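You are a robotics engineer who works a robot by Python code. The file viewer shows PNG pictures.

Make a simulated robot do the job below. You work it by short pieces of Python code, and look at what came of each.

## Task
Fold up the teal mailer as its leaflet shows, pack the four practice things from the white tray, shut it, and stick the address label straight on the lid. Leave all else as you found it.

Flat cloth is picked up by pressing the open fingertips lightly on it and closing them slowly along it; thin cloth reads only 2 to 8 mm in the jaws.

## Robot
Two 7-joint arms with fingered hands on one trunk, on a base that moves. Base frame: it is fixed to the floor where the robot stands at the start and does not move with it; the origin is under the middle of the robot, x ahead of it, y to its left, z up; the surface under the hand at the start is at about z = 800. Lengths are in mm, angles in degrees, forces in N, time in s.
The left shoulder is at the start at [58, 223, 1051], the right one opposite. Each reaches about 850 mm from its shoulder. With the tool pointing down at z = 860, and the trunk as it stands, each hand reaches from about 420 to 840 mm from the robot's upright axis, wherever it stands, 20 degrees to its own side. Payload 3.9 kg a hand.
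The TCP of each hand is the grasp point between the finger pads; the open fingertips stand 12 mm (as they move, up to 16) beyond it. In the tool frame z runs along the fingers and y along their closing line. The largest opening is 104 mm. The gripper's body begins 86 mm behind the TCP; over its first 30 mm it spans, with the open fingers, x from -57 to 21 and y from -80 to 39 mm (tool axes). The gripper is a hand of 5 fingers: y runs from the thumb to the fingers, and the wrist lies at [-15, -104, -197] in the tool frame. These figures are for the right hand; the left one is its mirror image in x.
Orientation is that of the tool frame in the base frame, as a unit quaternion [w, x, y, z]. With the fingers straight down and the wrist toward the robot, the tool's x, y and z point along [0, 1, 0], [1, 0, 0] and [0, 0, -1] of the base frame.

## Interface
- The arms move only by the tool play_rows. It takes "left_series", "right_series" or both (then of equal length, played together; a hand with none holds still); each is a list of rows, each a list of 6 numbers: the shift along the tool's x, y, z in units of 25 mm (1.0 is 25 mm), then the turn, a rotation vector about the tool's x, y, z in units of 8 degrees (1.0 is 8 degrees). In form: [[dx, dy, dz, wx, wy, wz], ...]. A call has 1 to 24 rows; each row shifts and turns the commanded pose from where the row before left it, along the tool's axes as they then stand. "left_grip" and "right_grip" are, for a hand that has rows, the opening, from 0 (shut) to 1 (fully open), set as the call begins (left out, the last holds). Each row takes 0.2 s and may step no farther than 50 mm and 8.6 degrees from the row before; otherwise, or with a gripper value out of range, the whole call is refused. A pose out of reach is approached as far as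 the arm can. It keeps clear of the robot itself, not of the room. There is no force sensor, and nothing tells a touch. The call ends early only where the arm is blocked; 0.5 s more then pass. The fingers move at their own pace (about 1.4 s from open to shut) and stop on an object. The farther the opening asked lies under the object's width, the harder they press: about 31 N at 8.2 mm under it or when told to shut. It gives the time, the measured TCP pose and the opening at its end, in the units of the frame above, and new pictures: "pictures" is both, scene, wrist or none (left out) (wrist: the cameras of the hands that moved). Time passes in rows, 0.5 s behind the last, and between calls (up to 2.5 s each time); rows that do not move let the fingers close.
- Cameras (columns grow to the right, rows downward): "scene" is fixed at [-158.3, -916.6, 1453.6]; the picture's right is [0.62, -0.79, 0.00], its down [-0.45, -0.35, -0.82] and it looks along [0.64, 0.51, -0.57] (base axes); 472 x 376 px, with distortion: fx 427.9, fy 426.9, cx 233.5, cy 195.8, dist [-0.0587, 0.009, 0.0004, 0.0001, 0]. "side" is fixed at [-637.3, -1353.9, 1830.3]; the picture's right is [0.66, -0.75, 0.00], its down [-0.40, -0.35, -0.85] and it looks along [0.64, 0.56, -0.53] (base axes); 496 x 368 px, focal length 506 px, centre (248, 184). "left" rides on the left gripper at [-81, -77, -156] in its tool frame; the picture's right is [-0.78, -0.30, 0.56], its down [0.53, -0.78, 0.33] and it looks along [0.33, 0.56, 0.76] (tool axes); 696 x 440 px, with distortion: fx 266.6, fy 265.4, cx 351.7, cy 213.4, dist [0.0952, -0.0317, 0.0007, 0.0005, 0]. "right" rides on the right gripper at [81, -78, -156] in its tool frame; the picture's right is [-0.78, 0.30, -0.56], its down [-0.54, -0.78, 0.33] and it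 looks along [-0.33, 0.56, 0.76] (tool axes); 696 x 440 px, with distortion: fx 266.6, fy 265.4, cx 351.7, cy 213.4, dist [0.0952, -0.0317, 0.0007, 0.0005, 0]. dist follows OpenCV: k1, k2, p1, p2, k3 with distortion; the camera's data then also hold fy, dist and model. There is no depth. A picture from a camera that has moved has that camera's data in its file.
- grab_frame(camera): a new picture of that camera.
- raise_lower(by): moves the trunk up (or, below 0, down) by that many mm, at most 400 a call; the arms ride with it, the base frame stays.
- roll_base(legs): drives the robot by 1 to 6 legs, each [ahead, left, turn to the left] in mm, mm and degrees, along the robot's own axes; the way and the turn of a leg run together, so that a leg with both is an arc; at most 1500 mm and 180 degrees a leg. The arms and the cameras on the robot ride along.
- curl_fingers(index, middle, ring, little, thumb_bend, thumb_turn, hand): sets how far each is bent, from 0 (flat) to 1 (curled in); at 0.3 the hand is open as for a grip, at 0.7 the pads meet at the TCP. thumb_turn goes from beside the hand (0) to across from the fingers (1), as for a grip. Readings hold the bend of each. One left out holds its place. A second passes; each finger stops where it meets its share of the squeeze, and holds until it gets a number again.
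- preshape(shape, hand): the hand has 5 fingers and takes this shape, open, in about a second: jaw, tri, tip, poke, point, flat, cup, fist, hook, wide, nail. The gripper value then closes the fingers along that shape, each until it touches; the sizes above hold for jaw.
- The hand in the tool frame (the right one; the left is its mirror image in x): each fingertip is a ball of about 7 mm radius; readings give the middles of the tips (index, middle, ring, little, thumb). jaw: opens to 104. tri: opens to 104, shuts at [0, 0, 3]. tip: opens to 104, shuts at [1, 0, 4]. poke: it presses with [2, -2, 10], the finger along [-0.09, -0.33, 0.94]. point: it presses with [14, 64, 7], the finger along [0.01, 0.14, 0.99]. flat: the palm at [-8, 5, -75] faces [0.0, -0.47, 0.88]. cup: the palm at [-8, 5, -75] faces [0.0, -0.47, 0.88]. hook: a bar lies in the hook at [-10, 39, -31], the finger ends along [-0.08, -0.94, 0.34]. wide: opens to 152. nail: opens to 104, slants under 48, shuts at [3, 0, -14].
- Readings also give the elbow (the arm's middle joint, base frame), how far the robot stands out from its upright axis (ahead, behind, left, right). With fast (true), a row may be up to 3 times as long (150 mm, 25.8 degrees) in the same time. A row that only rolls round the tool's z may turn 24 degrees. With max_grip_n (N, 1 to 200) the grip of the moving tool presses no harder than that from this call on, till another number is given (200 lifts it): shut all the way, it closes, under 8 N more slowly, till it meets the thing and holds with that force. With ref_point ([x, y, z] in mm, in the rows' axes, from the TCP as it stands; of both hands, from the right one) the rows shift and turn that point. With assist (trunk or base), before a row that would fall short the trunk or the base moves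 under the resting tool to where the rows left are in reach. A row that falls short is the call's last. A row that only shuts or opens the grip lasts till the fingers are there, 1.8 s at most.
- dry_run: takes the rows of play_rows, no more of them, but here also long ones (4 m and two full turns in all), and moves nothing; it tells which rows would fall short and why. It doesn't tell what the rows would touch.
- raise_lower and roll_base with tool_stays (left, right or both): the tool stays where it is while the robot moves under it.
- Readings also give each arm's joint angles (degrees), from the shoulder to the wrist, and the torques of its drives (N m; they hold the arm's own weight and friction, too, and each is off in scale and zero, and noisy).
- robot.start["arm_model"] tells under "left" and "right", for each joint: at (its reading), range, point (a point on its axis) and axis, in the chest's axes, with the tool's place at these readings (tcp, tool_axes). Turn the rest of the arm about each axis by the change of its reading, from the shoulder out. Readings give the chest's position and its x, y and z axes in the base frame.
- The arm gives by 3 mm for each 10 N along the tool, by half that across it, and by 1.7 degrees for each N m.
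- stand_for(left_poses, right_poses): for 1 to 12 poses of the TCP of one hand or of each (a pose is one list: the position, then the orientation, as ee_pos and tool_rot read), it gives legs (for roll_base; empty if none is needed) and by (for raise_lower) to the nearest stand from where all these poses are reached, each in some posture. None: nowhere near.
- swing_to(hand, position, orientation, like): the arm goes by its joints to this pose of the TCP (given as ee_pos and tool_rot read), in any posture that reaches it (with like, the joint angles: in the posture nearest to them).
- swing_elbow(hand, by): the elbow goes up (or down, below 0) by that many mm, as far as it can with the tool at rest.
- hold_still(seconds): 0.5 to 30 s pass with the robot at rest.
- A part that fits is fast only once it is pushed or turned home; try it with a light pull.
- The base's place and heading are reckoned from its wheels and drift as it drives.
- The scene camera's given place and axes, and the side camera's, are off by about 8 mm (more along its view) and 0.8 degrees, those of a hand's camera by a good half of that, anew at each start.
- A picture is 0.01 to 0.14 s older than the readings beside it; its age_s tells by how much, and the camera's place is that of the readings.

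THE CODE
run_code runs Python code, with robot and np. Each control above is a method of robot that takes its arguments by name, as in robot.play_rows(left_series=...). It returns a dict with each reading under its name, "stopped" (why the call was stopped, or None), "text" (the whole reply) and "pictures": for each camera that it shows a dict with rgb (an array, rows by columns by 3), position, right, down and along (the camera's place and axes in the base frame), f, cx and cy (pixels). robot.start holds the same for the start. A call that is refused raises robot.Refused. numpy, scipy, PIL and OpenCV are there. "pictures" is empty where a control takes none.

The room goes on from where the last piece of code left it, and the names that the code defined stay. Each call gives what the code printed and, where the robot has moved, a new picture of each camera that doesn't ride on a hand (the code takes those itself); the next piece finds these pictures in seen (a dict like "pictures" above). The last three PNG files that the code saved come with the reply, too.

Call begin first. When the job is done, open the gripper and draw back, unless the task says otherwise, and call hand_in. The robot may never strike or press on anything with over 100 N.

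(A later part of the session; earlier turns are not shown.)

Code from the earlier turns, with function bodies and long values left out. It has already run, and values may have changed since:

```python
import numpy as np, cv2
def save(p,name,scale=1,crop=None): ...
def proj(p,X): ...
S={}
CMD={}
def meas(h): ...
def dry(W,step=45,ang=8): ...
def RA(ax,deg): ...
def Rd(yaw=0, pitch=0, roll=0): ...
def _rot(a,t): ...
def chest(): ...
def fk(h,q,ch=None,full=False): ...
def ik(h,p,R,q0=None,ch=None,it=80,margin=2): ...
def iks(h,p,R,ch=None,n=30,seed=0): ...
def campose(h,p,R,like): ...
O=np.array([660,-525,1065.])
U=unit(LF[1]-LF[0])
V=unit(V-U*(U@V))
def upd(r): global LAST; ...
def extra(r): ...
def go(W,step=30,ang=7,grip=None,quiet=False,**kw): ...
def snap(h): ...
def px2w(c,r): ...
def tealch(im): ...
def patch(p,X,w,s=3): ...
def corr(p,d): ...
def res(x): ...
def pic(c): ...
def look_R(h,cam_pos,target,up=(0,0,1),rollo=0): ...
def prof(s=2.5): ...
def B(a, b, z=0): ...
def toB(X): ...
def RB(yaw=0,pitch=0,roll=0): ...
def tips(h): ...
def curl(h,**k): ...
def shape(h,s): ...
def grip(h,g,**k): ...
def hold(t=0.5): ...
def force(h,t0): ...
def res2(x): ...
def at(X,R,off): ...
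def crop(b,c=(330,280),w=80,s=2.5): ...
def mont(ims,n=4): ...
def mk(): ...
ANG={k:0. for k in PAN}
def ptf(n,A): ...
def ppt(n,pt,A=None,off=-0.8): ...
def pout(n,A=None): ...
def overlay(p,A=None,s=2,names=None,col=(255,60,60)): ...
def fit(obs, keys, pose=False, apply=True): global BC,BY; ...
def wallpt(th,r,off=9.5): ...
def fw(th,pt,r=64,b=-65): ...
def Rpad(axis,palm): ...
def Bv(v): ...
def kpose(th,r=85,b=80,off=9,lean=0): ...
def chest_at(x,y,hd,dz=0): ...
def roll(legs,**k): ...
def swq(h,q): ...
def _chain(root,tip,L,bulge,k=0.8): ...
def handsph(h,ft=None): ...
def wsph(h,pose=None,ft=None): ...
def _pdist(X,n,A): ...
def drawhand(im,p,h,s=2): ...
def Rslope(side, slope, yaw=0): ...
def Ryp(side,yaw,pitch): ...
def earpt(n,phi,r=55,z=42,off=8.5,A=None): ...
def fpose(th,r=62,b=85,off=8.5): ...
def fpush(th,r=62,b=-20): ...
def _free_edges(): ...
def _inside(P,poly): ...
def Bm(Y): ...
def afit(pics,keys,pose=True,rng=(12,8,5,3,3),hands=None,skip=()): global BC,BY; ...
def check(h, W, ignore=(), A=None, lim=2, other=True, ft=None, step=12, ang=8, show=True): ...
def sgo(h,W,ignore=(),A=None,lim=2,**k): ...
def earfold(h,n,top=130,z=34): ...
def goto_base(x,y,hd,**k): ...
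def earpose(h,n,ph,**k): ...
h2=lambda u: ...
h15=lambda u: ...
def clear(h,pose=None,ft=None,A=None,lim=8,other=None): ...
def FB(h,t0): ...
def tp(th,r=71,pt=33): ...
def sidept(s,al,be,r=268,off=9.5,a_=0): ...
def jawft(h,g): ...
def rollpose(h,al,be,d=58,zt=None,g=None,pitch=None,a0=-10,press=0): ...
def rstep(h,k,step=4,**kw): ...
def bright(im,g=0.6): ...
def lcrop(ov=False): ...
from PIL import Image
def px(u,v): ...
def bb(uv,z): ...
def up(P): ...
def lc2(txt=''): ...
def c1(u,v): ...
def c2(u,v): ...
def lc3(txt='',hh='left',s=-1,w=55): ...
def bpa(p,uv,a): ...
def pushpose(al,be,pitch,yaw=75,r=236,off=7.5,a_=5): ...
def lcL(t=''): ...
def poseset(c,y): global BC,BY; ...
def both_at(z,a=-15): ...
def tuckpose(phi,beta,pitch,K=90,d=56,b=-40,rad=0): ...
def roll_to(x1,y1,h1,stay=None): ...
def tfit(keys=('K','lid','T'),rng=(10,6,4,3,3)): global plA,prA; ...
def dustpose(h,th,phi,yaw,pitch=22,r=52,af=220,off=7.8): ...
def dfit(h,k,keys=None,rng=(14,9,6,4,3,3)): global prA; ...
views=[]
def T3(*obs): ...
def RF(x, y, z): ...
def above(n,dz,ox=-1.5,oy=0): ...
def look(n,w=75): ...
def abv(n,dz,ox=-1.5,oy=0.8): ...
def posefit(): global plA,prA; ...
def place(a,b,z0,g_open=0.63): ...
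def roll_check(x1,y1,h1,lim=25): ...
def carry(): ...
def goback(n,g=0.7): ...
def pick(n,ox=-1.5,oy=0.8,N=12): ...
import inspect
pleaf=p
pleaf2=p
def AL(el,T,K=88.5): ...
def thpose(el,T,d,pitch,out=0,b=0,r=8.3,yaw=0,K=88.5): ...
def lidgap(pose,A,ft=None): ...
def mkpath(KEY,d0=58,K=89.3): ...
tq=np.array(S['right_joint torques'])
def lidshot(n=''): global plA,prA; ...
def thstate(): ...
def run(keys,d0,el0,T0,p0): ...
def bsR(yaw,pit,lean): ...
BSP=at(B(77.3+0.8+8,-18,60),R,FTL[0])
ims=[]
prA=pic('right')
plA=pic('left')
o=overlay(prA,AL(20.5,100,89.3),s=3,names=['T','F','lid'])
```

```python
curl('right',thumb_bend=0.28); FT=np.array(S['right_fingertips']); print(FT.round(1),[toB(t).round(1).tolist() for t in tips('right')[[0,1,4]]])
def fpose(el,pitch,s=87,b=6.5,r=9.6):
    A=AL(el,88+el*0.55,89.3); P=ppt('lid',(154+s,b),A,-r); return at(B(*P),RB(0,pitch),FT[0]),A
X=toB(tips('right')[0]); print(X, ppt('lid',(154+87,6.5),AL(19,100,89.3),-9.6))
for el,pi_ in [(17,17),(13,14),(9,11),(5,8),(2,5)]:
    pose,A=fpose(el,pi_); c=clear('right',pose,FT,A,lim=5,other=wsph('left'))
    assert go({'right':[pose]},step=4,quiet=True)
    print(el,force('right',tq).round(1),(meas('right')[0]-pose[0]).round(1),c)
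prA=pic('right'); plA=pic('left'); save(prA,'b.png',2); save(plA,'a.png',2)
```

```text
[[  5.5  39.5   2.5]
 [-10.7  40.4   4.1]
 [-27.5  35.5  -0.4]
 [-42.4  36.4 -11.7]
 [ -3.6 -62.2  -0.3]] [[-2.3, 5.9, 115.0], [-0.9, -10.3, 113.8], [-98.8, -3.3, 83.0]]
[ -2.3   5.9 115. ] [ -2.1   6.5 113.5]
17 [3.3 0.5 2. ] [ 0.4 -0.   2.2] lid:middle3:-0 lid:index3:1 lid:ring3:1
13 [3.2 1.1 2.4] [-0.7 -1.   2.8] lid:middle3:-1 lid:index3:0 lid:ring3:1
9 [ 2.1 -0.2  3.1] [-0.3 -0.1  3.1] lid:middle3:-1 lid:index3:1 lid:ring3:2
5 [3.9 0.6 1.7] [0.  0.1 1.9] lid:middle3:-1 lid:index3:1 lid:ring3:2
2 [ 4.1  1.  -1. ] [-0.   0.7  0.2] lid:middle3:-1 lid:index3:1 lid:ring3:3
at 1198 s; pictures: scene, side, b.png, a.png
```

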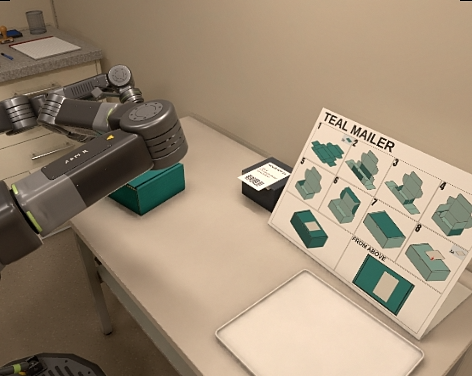

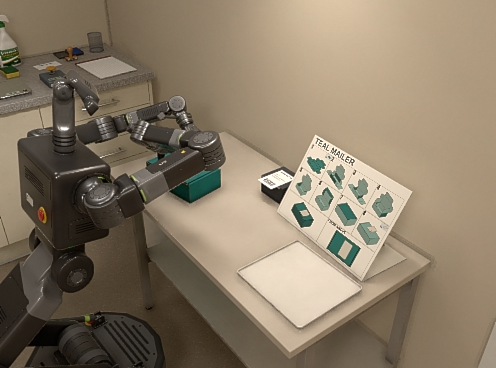

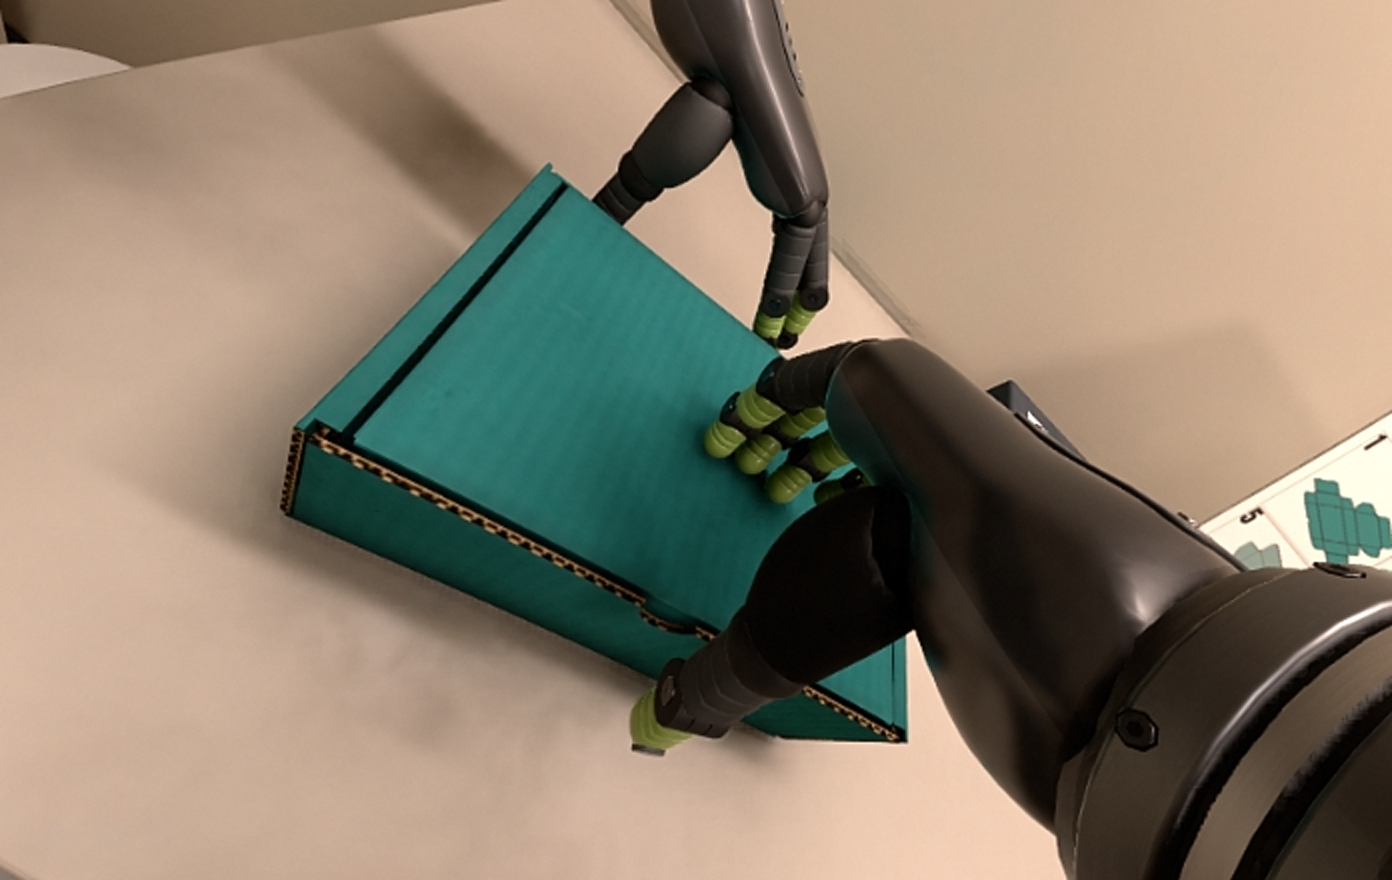

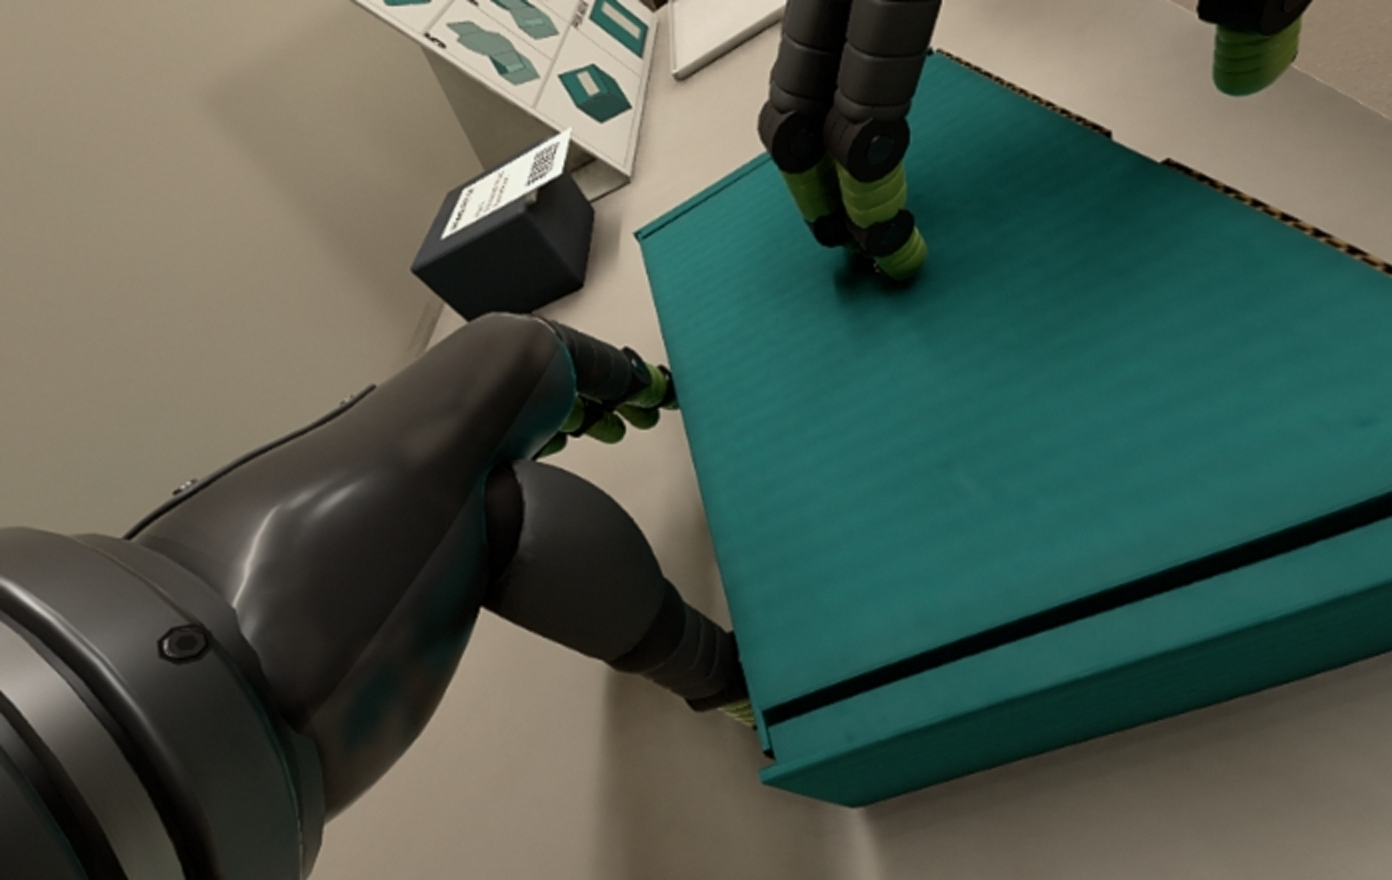

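```python
hold(0.5); tq=np.array(S['right_joint torques']); p0,Rr=CMD['right']
for dz in (-2,-4,-6,-8,-10):
    assert go({'right':[(p0+[0,0,dz],Rr)]},step=2,quiet=True); f=force('right',tq)
    print(dz,f.round(1),(meas('right')[0]-p0).round(1),[toB(t).round(1).tolist() for t in tips('right')[[0,1]]])
    if f[2]>5: break
plD=pic('left')
assert go({'right':[(p0+[0,0,10],Rr)]},step=3,quiet=True)
assert go({'right':[(p0+[0,0,50],Rr)]},step=10,quiet=True); hold(1.0)
prA=pic('right'); plA=pic('left'); save(prA,'b.png',2); save(plA,'a.png',2); save(plD,'c.png',2)
```

```text
-2 [ 0.2 -0.6  2. ] [ 0.2 -0.3 -0.5] [[-8.9, 6.8, 86.4], [-8.7, -9.8, 86.7]]
-4 [ 0.1 -0.3  1.4] [ 0.1  0.2 -3.1] [[-9.0, 7.3, 83.8], [-8.8, -9.3, 84.1]]
-6 [0.3 0.1 3.8] [ 0.6  0.4 -3.5] [[-8.6, 7.6, 83.5], [-8.5, -9.6, 84.7]]
-8 [-0.2 -1.2  7.3] [ 1.4 -0.1 -3.1] [[-7.7, 7.0, 84.0], [-8.2, -9.2, 85.0]]
at 1204 s; pictures: scene, side, b.png, a.png, c.png
```

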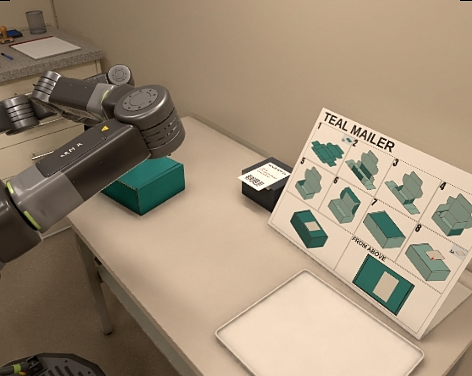

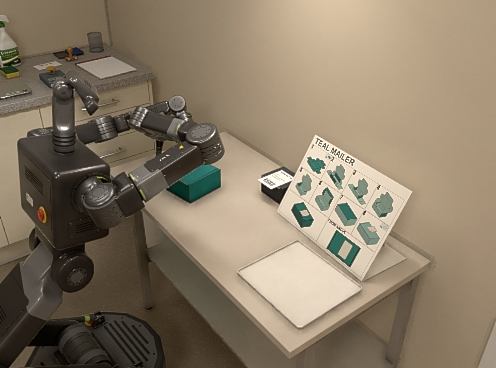

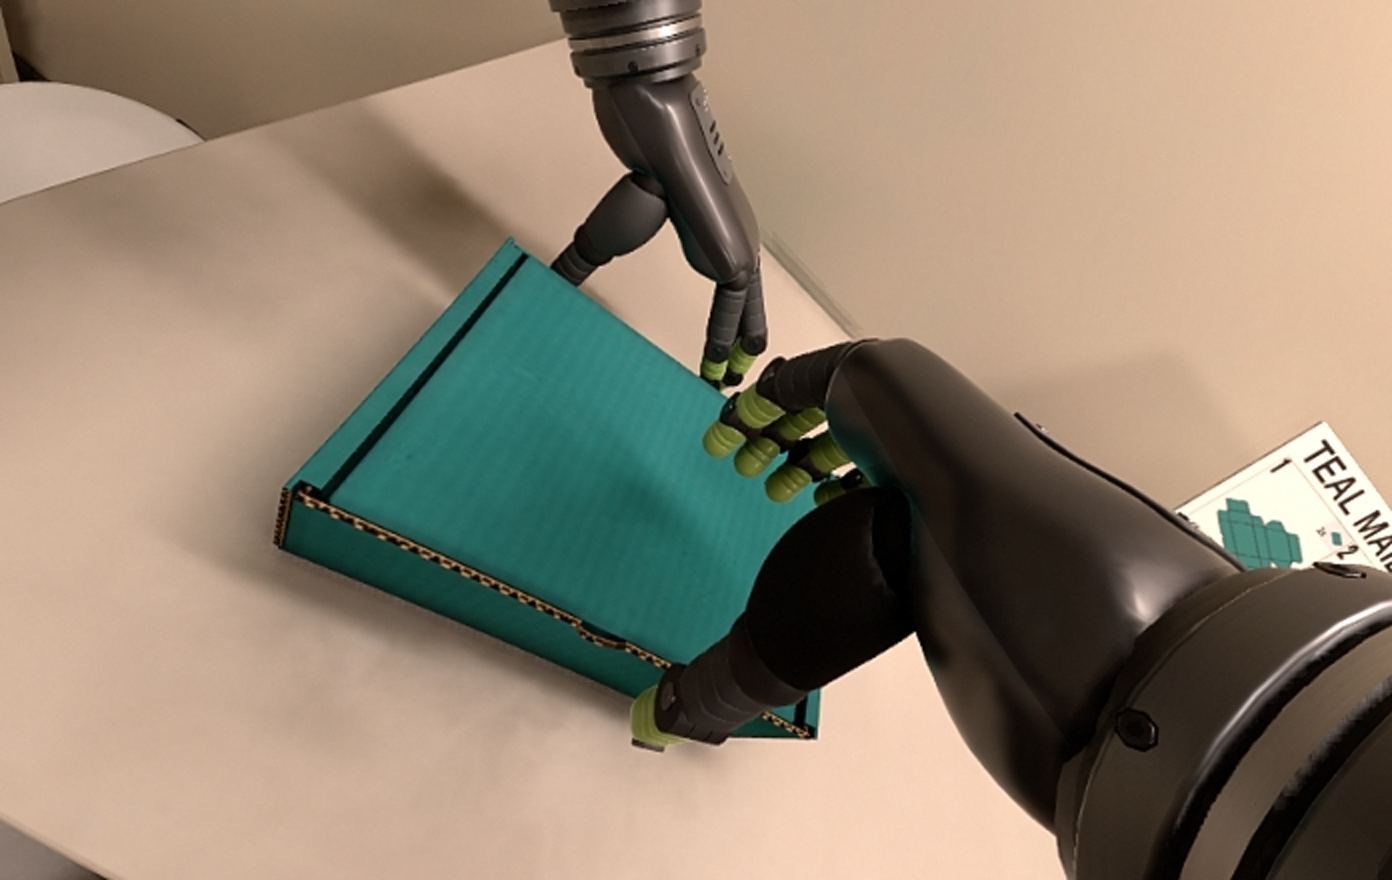

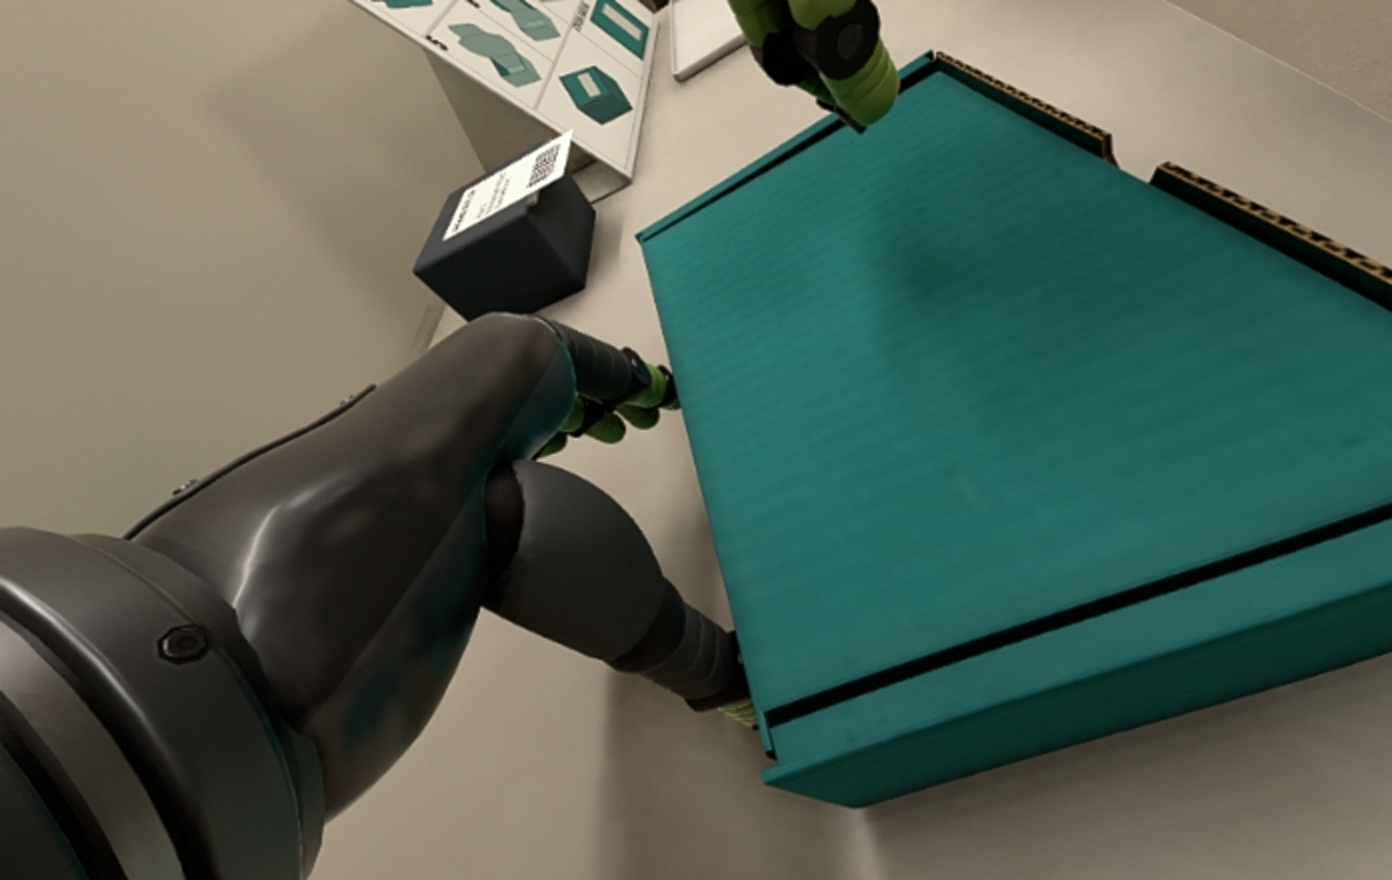

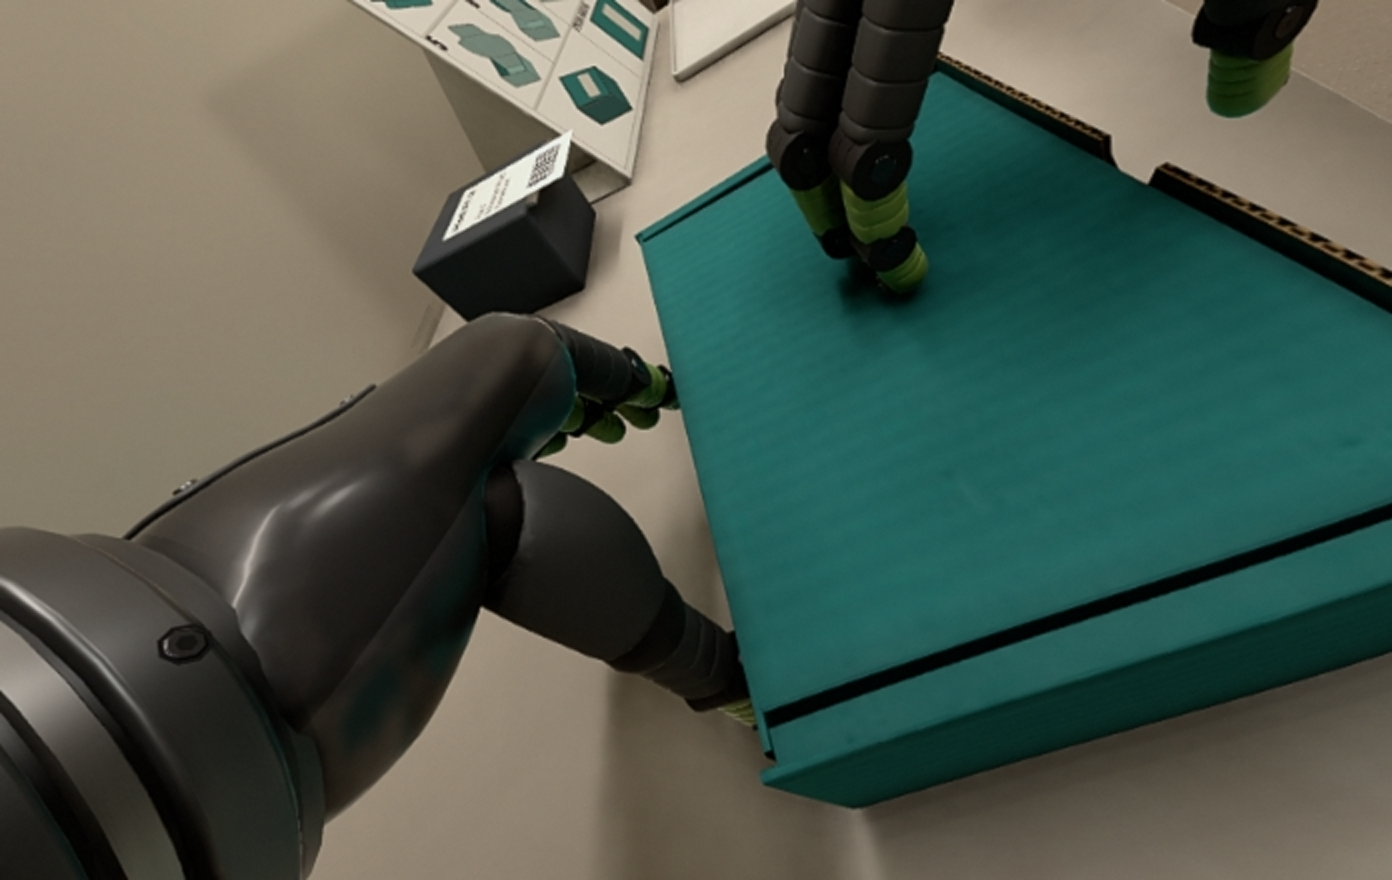

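```python
ANG.update(AL(-1.5,88,89.3))
Rl=CMD['left'][1]
assert go({'left':[(BSP[0]+[12,0,2],Rl),(BSP[0]+[14,10,70],Rl)]},step=10,quiet=True)
sgo('left',[(B(30,200,170),RB(-70,12)),(B(-10,250,170),RB(-65,15))],step=25)
grip('left',0.55,max_grip_n=31)
sgo('right',[(B(-40,-30,190),RB(0,3))],step=15)
hold(2); tfit(('K','lid'),rng=(8,6,4,3,3))
Image.fromarray(overlay(plA,names=['F','K','lid','SL','SR','PL','PR'])).save('a.png')
save(pleaf,'b.png',5,(250,0,430,175)); save(pleaf2,'c.png',5,(250,0,430,175))
```

```text
left: p=[414.7 178.9 971.9] err=[-0.1 -1.4  0.4] rot_err=[0.  0.1 0.1] gap=102.8 q=[71, 80, -41, 103, 121, -69, -38] elb=[101, 436, 1026]
right: p=[385.8 -99.8 993.8] err=[ 0.9 -0.1  2.3] rot_err=[-0.1  0.   0.3] gap=85.2 q=[121, 15, -86, 109, 72, -91, 88] elb=[243, -420, 1165]
{'K': 94.5, 'lid': 88.1} [422.7 -66.6] 0.49 med 0.25 n 125
at 1214 s; pictures: scene, side, a.png, b.png, c.png
```

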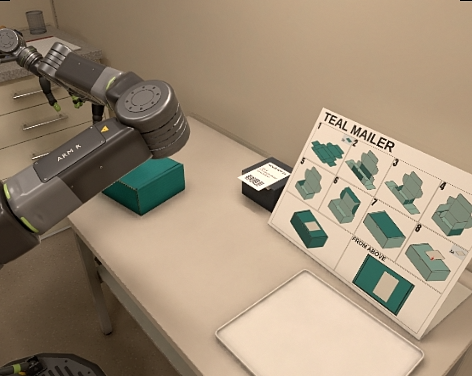

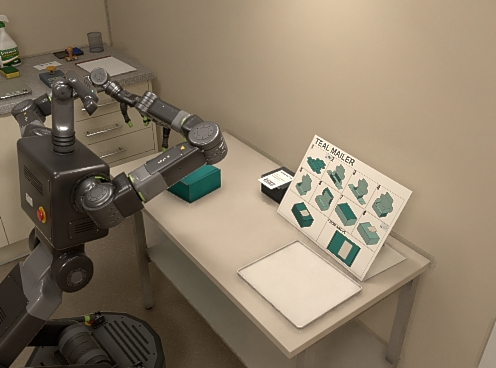

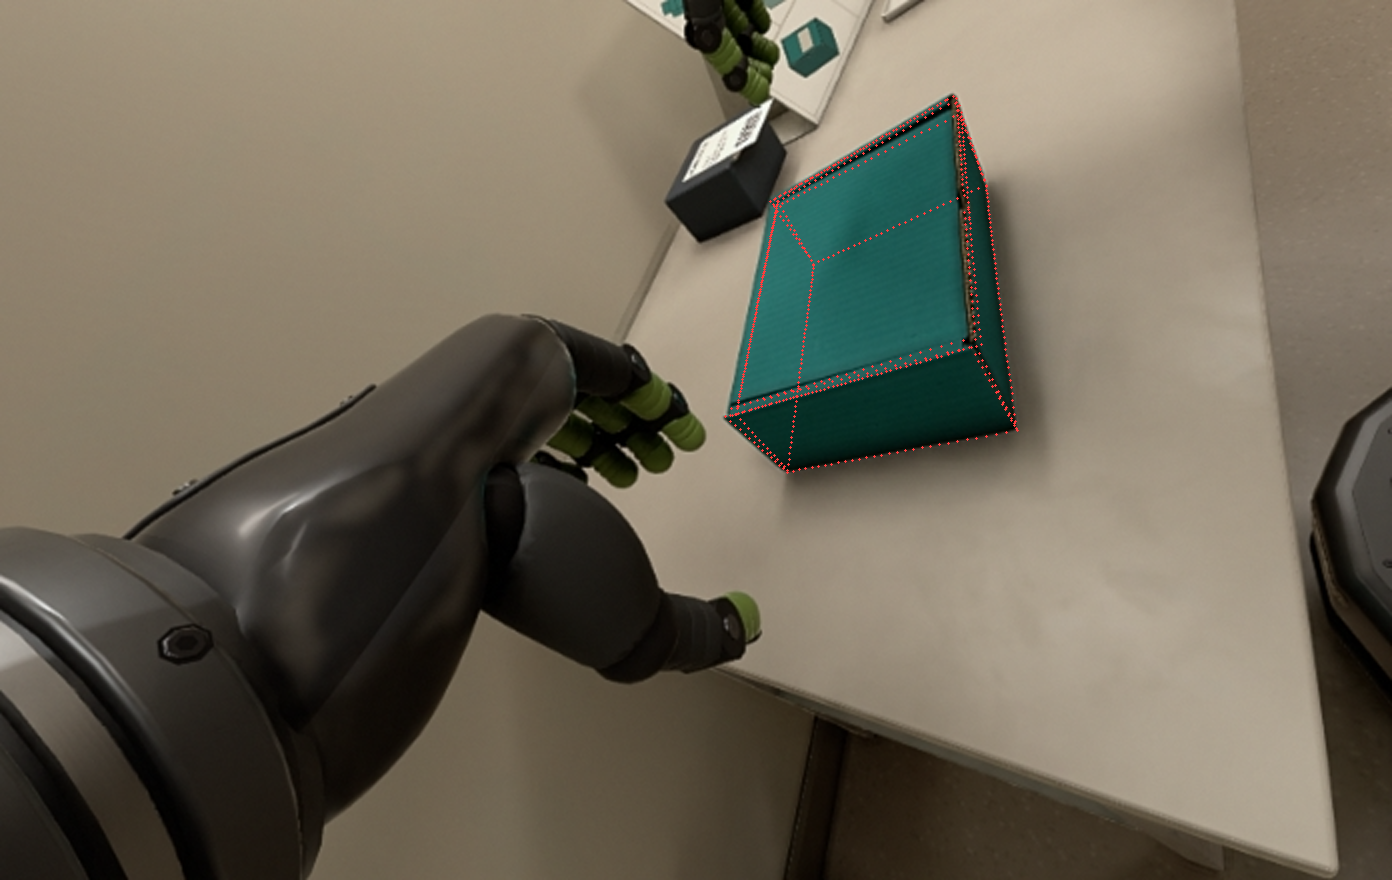

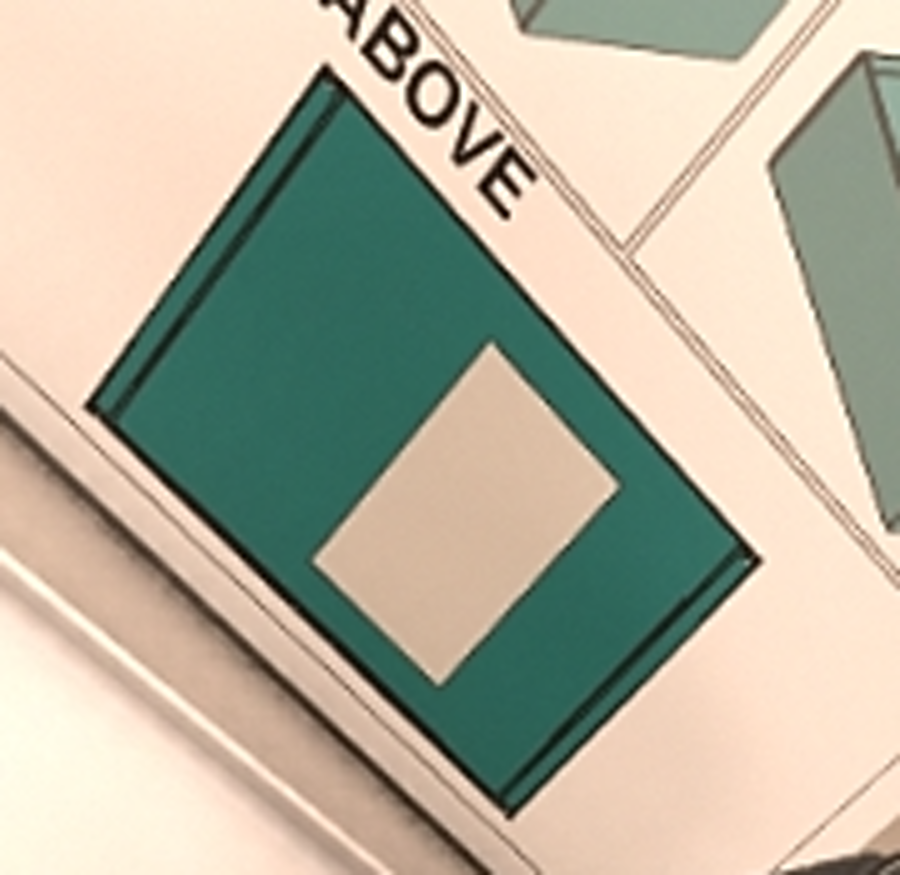

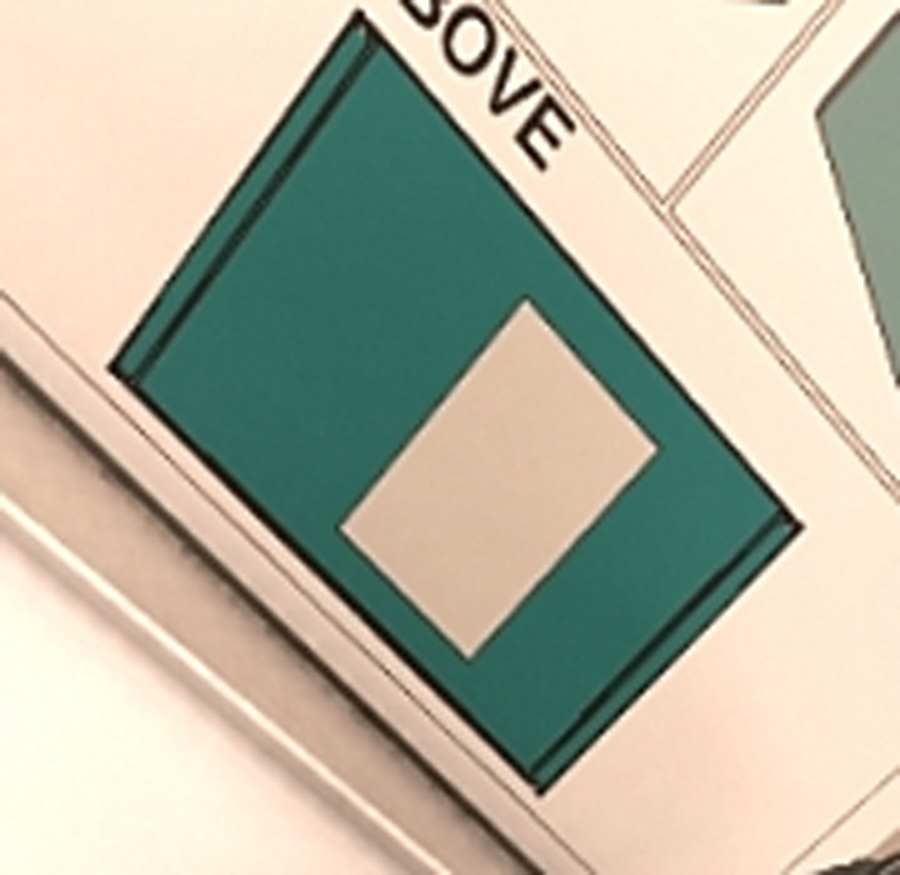

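```python
KM=np.array([[266.6,0,351.7],[0,265.4,213.4],[0,0,1]]); DM=np.array([0.0952,-0.0317,0.0007,0.0005,0])
def und(px): return cv2.undistortPoints(np.array(px,float).reshape(-1,1,2),KM,DM).reshape(-1,2)
for box,lab in [([(326,64),(763,560),(510,820),(86,405)],[(491,341),(622,485),(439,689),(311,561)]),([(358,8),(804,526),(541,797),(108,369)],[(527,297),(660,448),(469,662),(338,527)])]:
    f=lambda L: und((np.array(L)+0.5)/5-0.5+[250,0])
    Hm=cv2.getPerspectiveTransform(f(box).astype('f4'),np.array([(-122,79),(122,79),(122,-79),(-122,-79)],'f4'))
    q=cv2.perspectiveTransform(f(lab).reshape(-1,1,2),Hm).reshape(-1,2); print(q.round(1).tolist(),q.mean(0).round(1))
# rectify whole leaflet from earlier picture
def rect(p,u0,u1,v0_,v1,s):
    uu,vv=np.meshgrid(np.arange(u0,u1,1/s),np.arange(v1,v0_,-1/s)); X=O+uu[...,None]*U+vv[...,None]*V
    px=proj(p,X.reshape(-1,3)).reshape(*uu.shape,2).astype('f4'); return cv2.remap(p['rgb'],px[...,0],px[...,1],cv2.INTER_CUBIC)
print(O,U,V)
try:
    Image.fromarray(rect(views[0],-20,440,-20,320,3)).save('a.png')
except Exception as e: print(e)
```

```text
[[-16.9, 57.3], [58.3, 57.6], [58.5, -58.5], [-17.0, -58.3]] [20.7 -0.5]
[[-17.2, 58.0], [58.1, 57.9], [58.2, -58.5], [-18.2, -57.6]] [20.2 -0.1]
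[ 660. -525. 1065.] [-0.2 -1.  -0. ] [-0.5  0.1 -0.9]
at 1214 s; pictures: a.png
```

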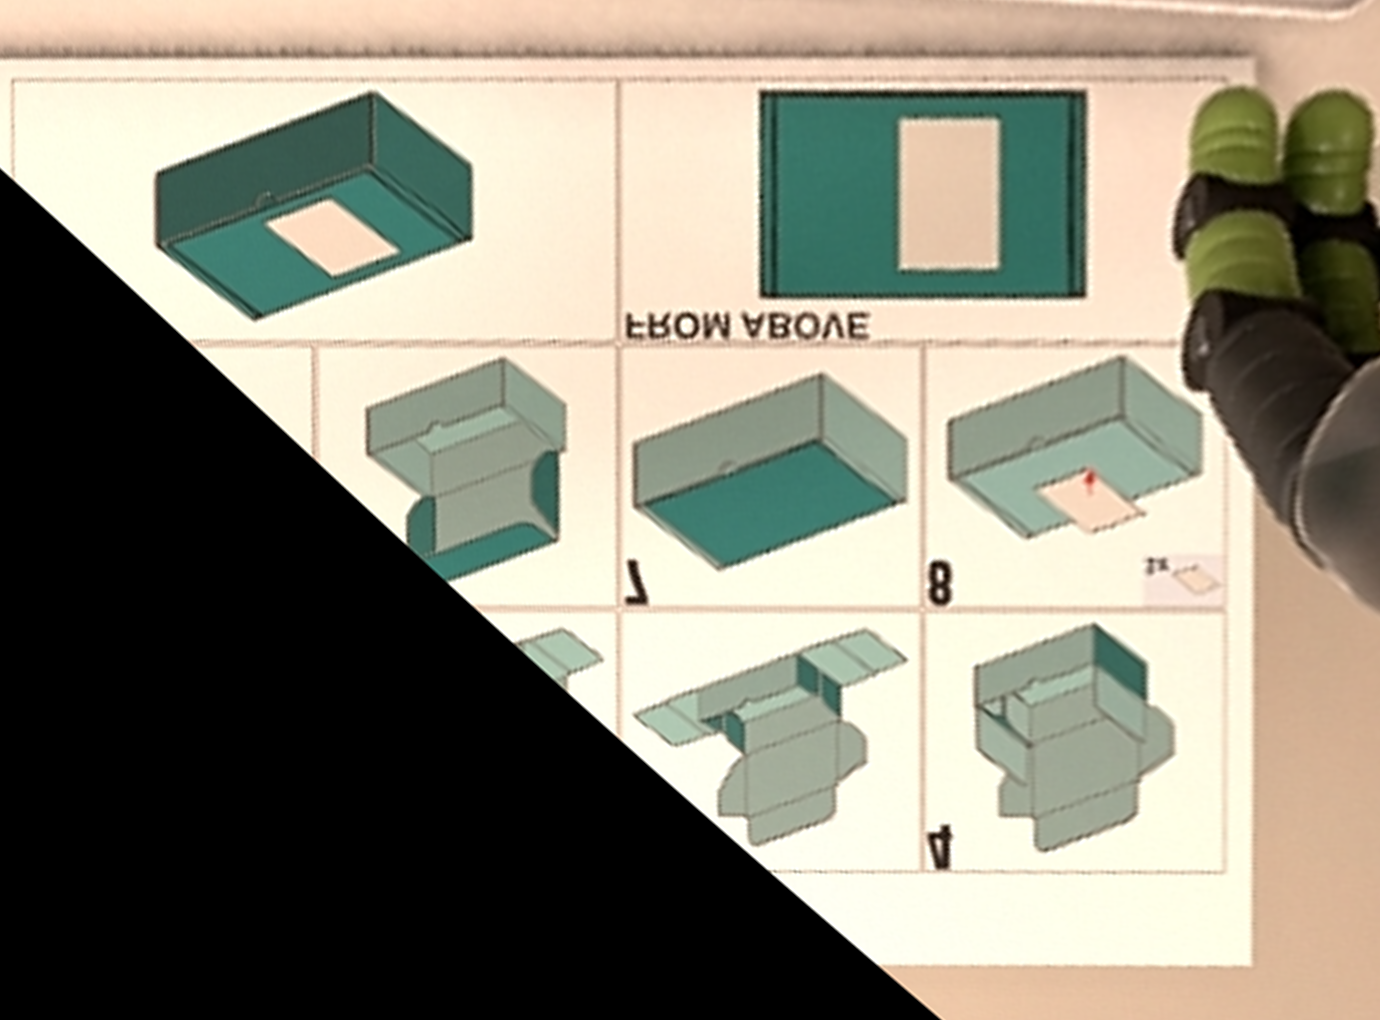

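```python
ANG.update(AL(-1.5,88,90))
shape('right','jaw'); grip('right',0.3,max_grip_n=31)
LV=[]
for P,Rr in [((430,-300,1000),Rd(-10,20)),((500,-360,985),Rd(-5,10)),((440,-400,930),Rd(-12,45))]:
    print(dry({'right':[(np.array(P,float),Rr)]})[:100])
    sgo('right',[(np.array(P,float),Rr)],step=25); LV.append(pic('right'))
for i,p in enumerate(LV): save(p,'l%d.png'%i,2)
```

```text
every row is in reach
right fingertips at the last pose, as now bent (base frame): [[452.0, -298.0, 
right: p=[ 430.7 -301.7  999.4] err=[ 0.7 -1.7 -0.6] rot_err=[0.  0.3 0.2] gap=31.6 q=[120, 47, -93, 125, 52, -84, 84] elb=[152, -569, 1135]
every row is in reach
right fingertips at the last pose, as now bent (base frame): [[523.0, -356.0, 
right: p=[ 499.9 -360.6  986.4] err=[-0.1 -0.6  1.4] rot_err=[-0.1  0.  -0.1] gap=31.6 q=[116, 49, -92, 103, 64, -70, 58] elb=[148, -575, 1118]
every row is in reach
right fingertips at the last pose, as now bent (base frame): [[459.0, -398.0, 
right: p=[ 440.1 -400.8  929.7] err=[ 0.1 -0.8 -0.3] rot_err=[0.  0.2 0.1] gap=31.6 q=[98, 66, -101, 134, -3, -74, 96] elb=[71, -627, 1046]
at 1222 s; pictures: scene, side, l0.png, l1.png, l2.png
```

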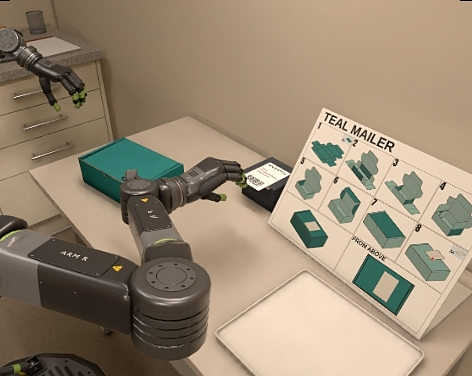

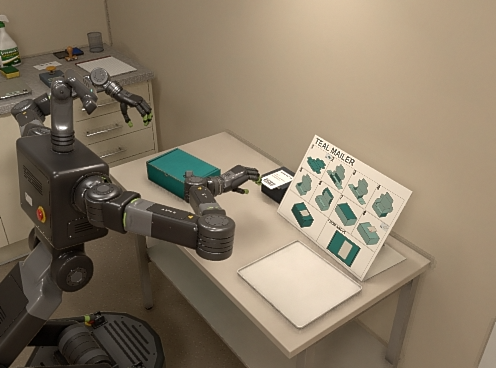

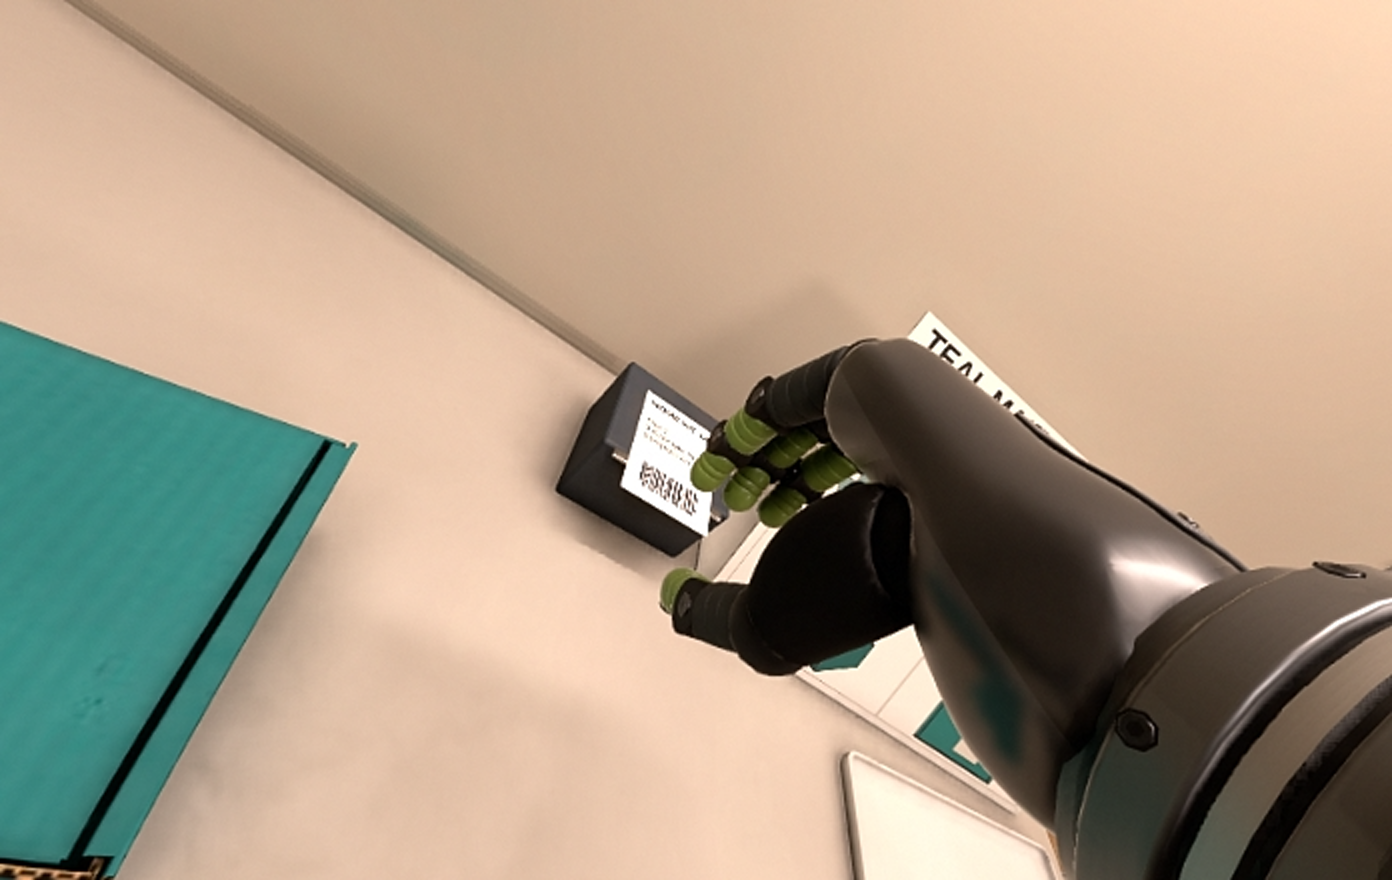

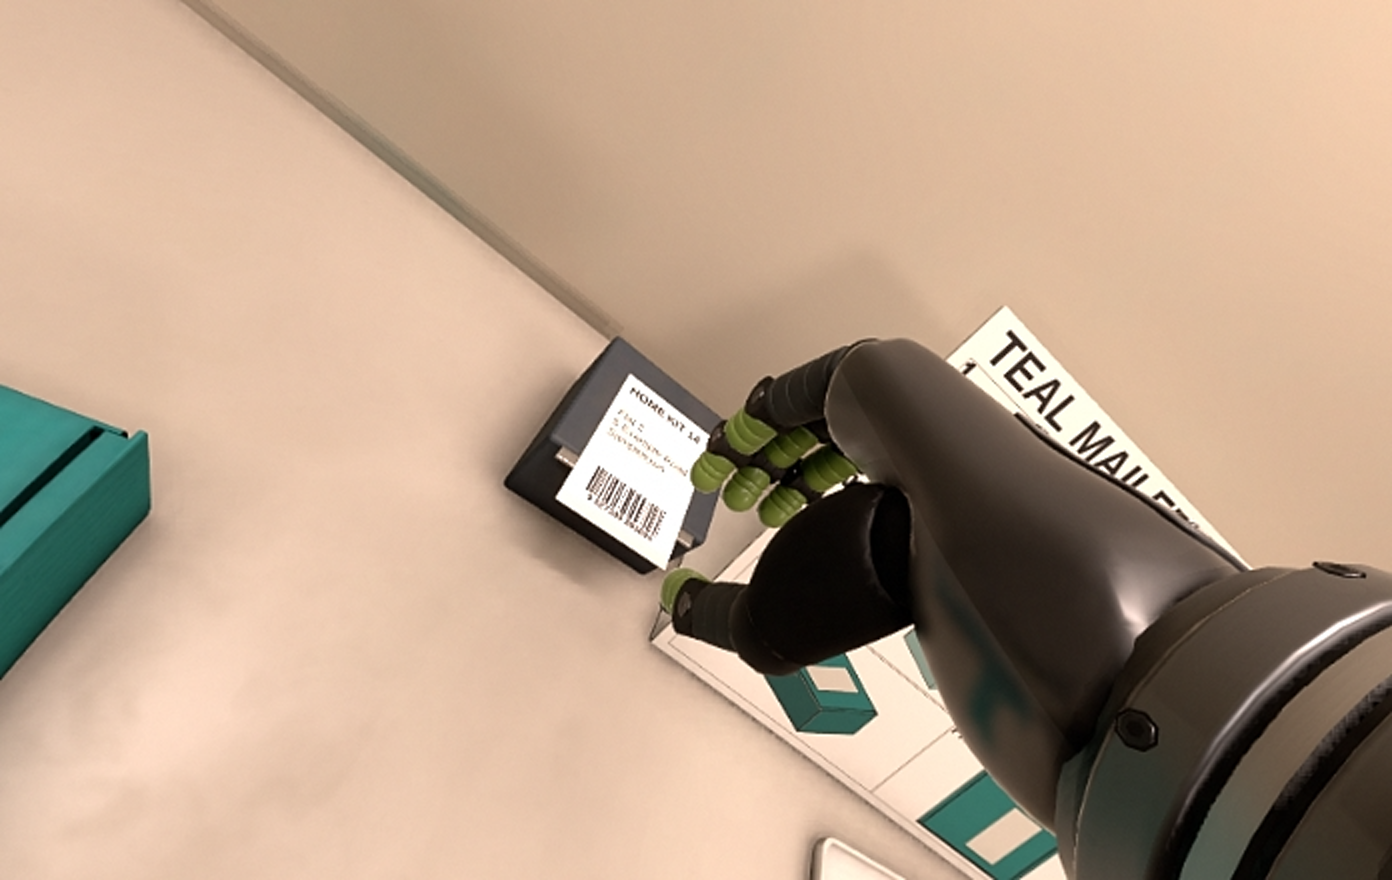

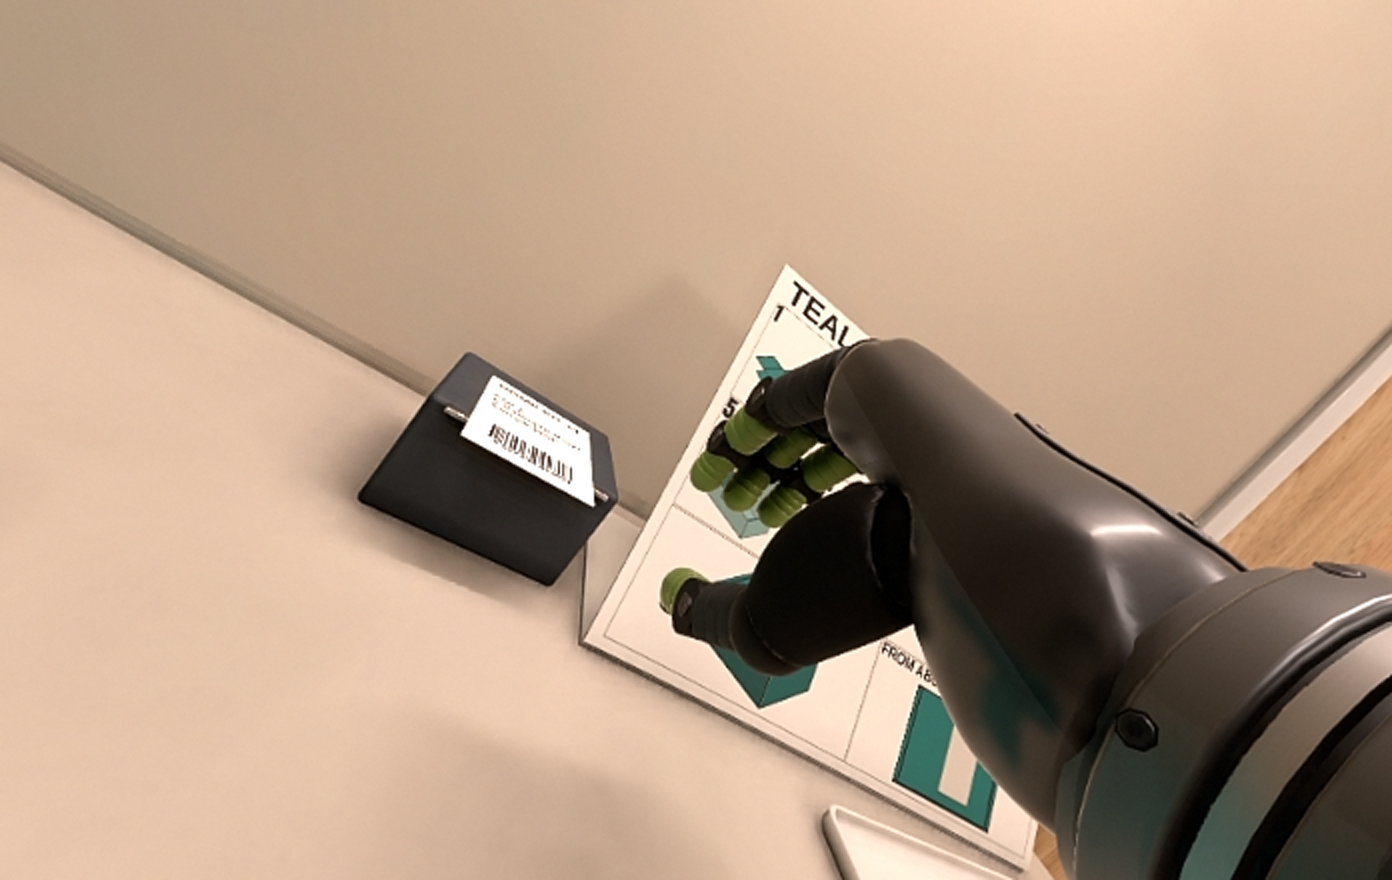

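```python
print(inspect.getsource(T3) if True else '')
def TT(**k): return T3(*[(LV[int(n[1])],px) for n,px in k.items()])
for name,k in dict(BL=dict(p0=(648,390),p1=(630,374),p2=(492,376)),FL=dict(p0=(621,486),p1=(556,497),p2=(461,435)),FR=dict(p0=(706,536),p1=(665,570),p2=(594,506)),
   barL=dict(p1=(556,455),p2=(445,411)),barR=dict(p1=(692,543),p2=(607,497)),dL=dict(p0=(556,489),p1=(504,486),p2=(358,496)),dR=dict(p0=(674,556),p2=(549,586)),
   dBL=dict(p0=(632,363),p1=(617,337),p2=(467,352)),lfT=dict(p0=(930,312),p1=(1005,305),p2=(786,263)),lfB=dict(p1=(652,641),p2=(582,643))).items():
    print(name,TT(**k))
save(LV[2],'a.png',7,(170,165,320,300))
```

```text
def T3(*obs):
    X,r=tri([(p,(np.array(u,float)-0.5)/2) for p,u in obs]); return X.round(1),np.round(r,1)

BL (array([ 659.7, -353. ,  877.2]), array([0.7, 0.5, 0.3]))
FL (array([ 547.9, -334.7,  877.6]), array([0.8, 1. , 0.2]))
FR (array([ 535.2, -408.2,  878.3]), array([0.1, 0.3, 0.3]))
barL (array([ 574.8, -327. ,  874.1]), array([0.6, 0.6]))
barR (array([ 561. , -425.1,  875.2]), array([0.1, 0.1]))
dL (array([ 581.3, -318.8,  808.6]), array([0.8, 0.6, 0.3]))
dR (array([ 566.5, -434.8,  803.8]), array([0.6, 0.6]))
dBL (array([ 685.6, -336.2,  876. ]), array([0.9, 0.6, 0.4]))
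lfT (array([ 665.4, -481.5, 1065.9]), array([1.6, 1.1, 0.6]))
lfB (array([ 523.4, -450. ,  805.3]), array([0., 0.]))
at 1222 s; pictures: a.png
```

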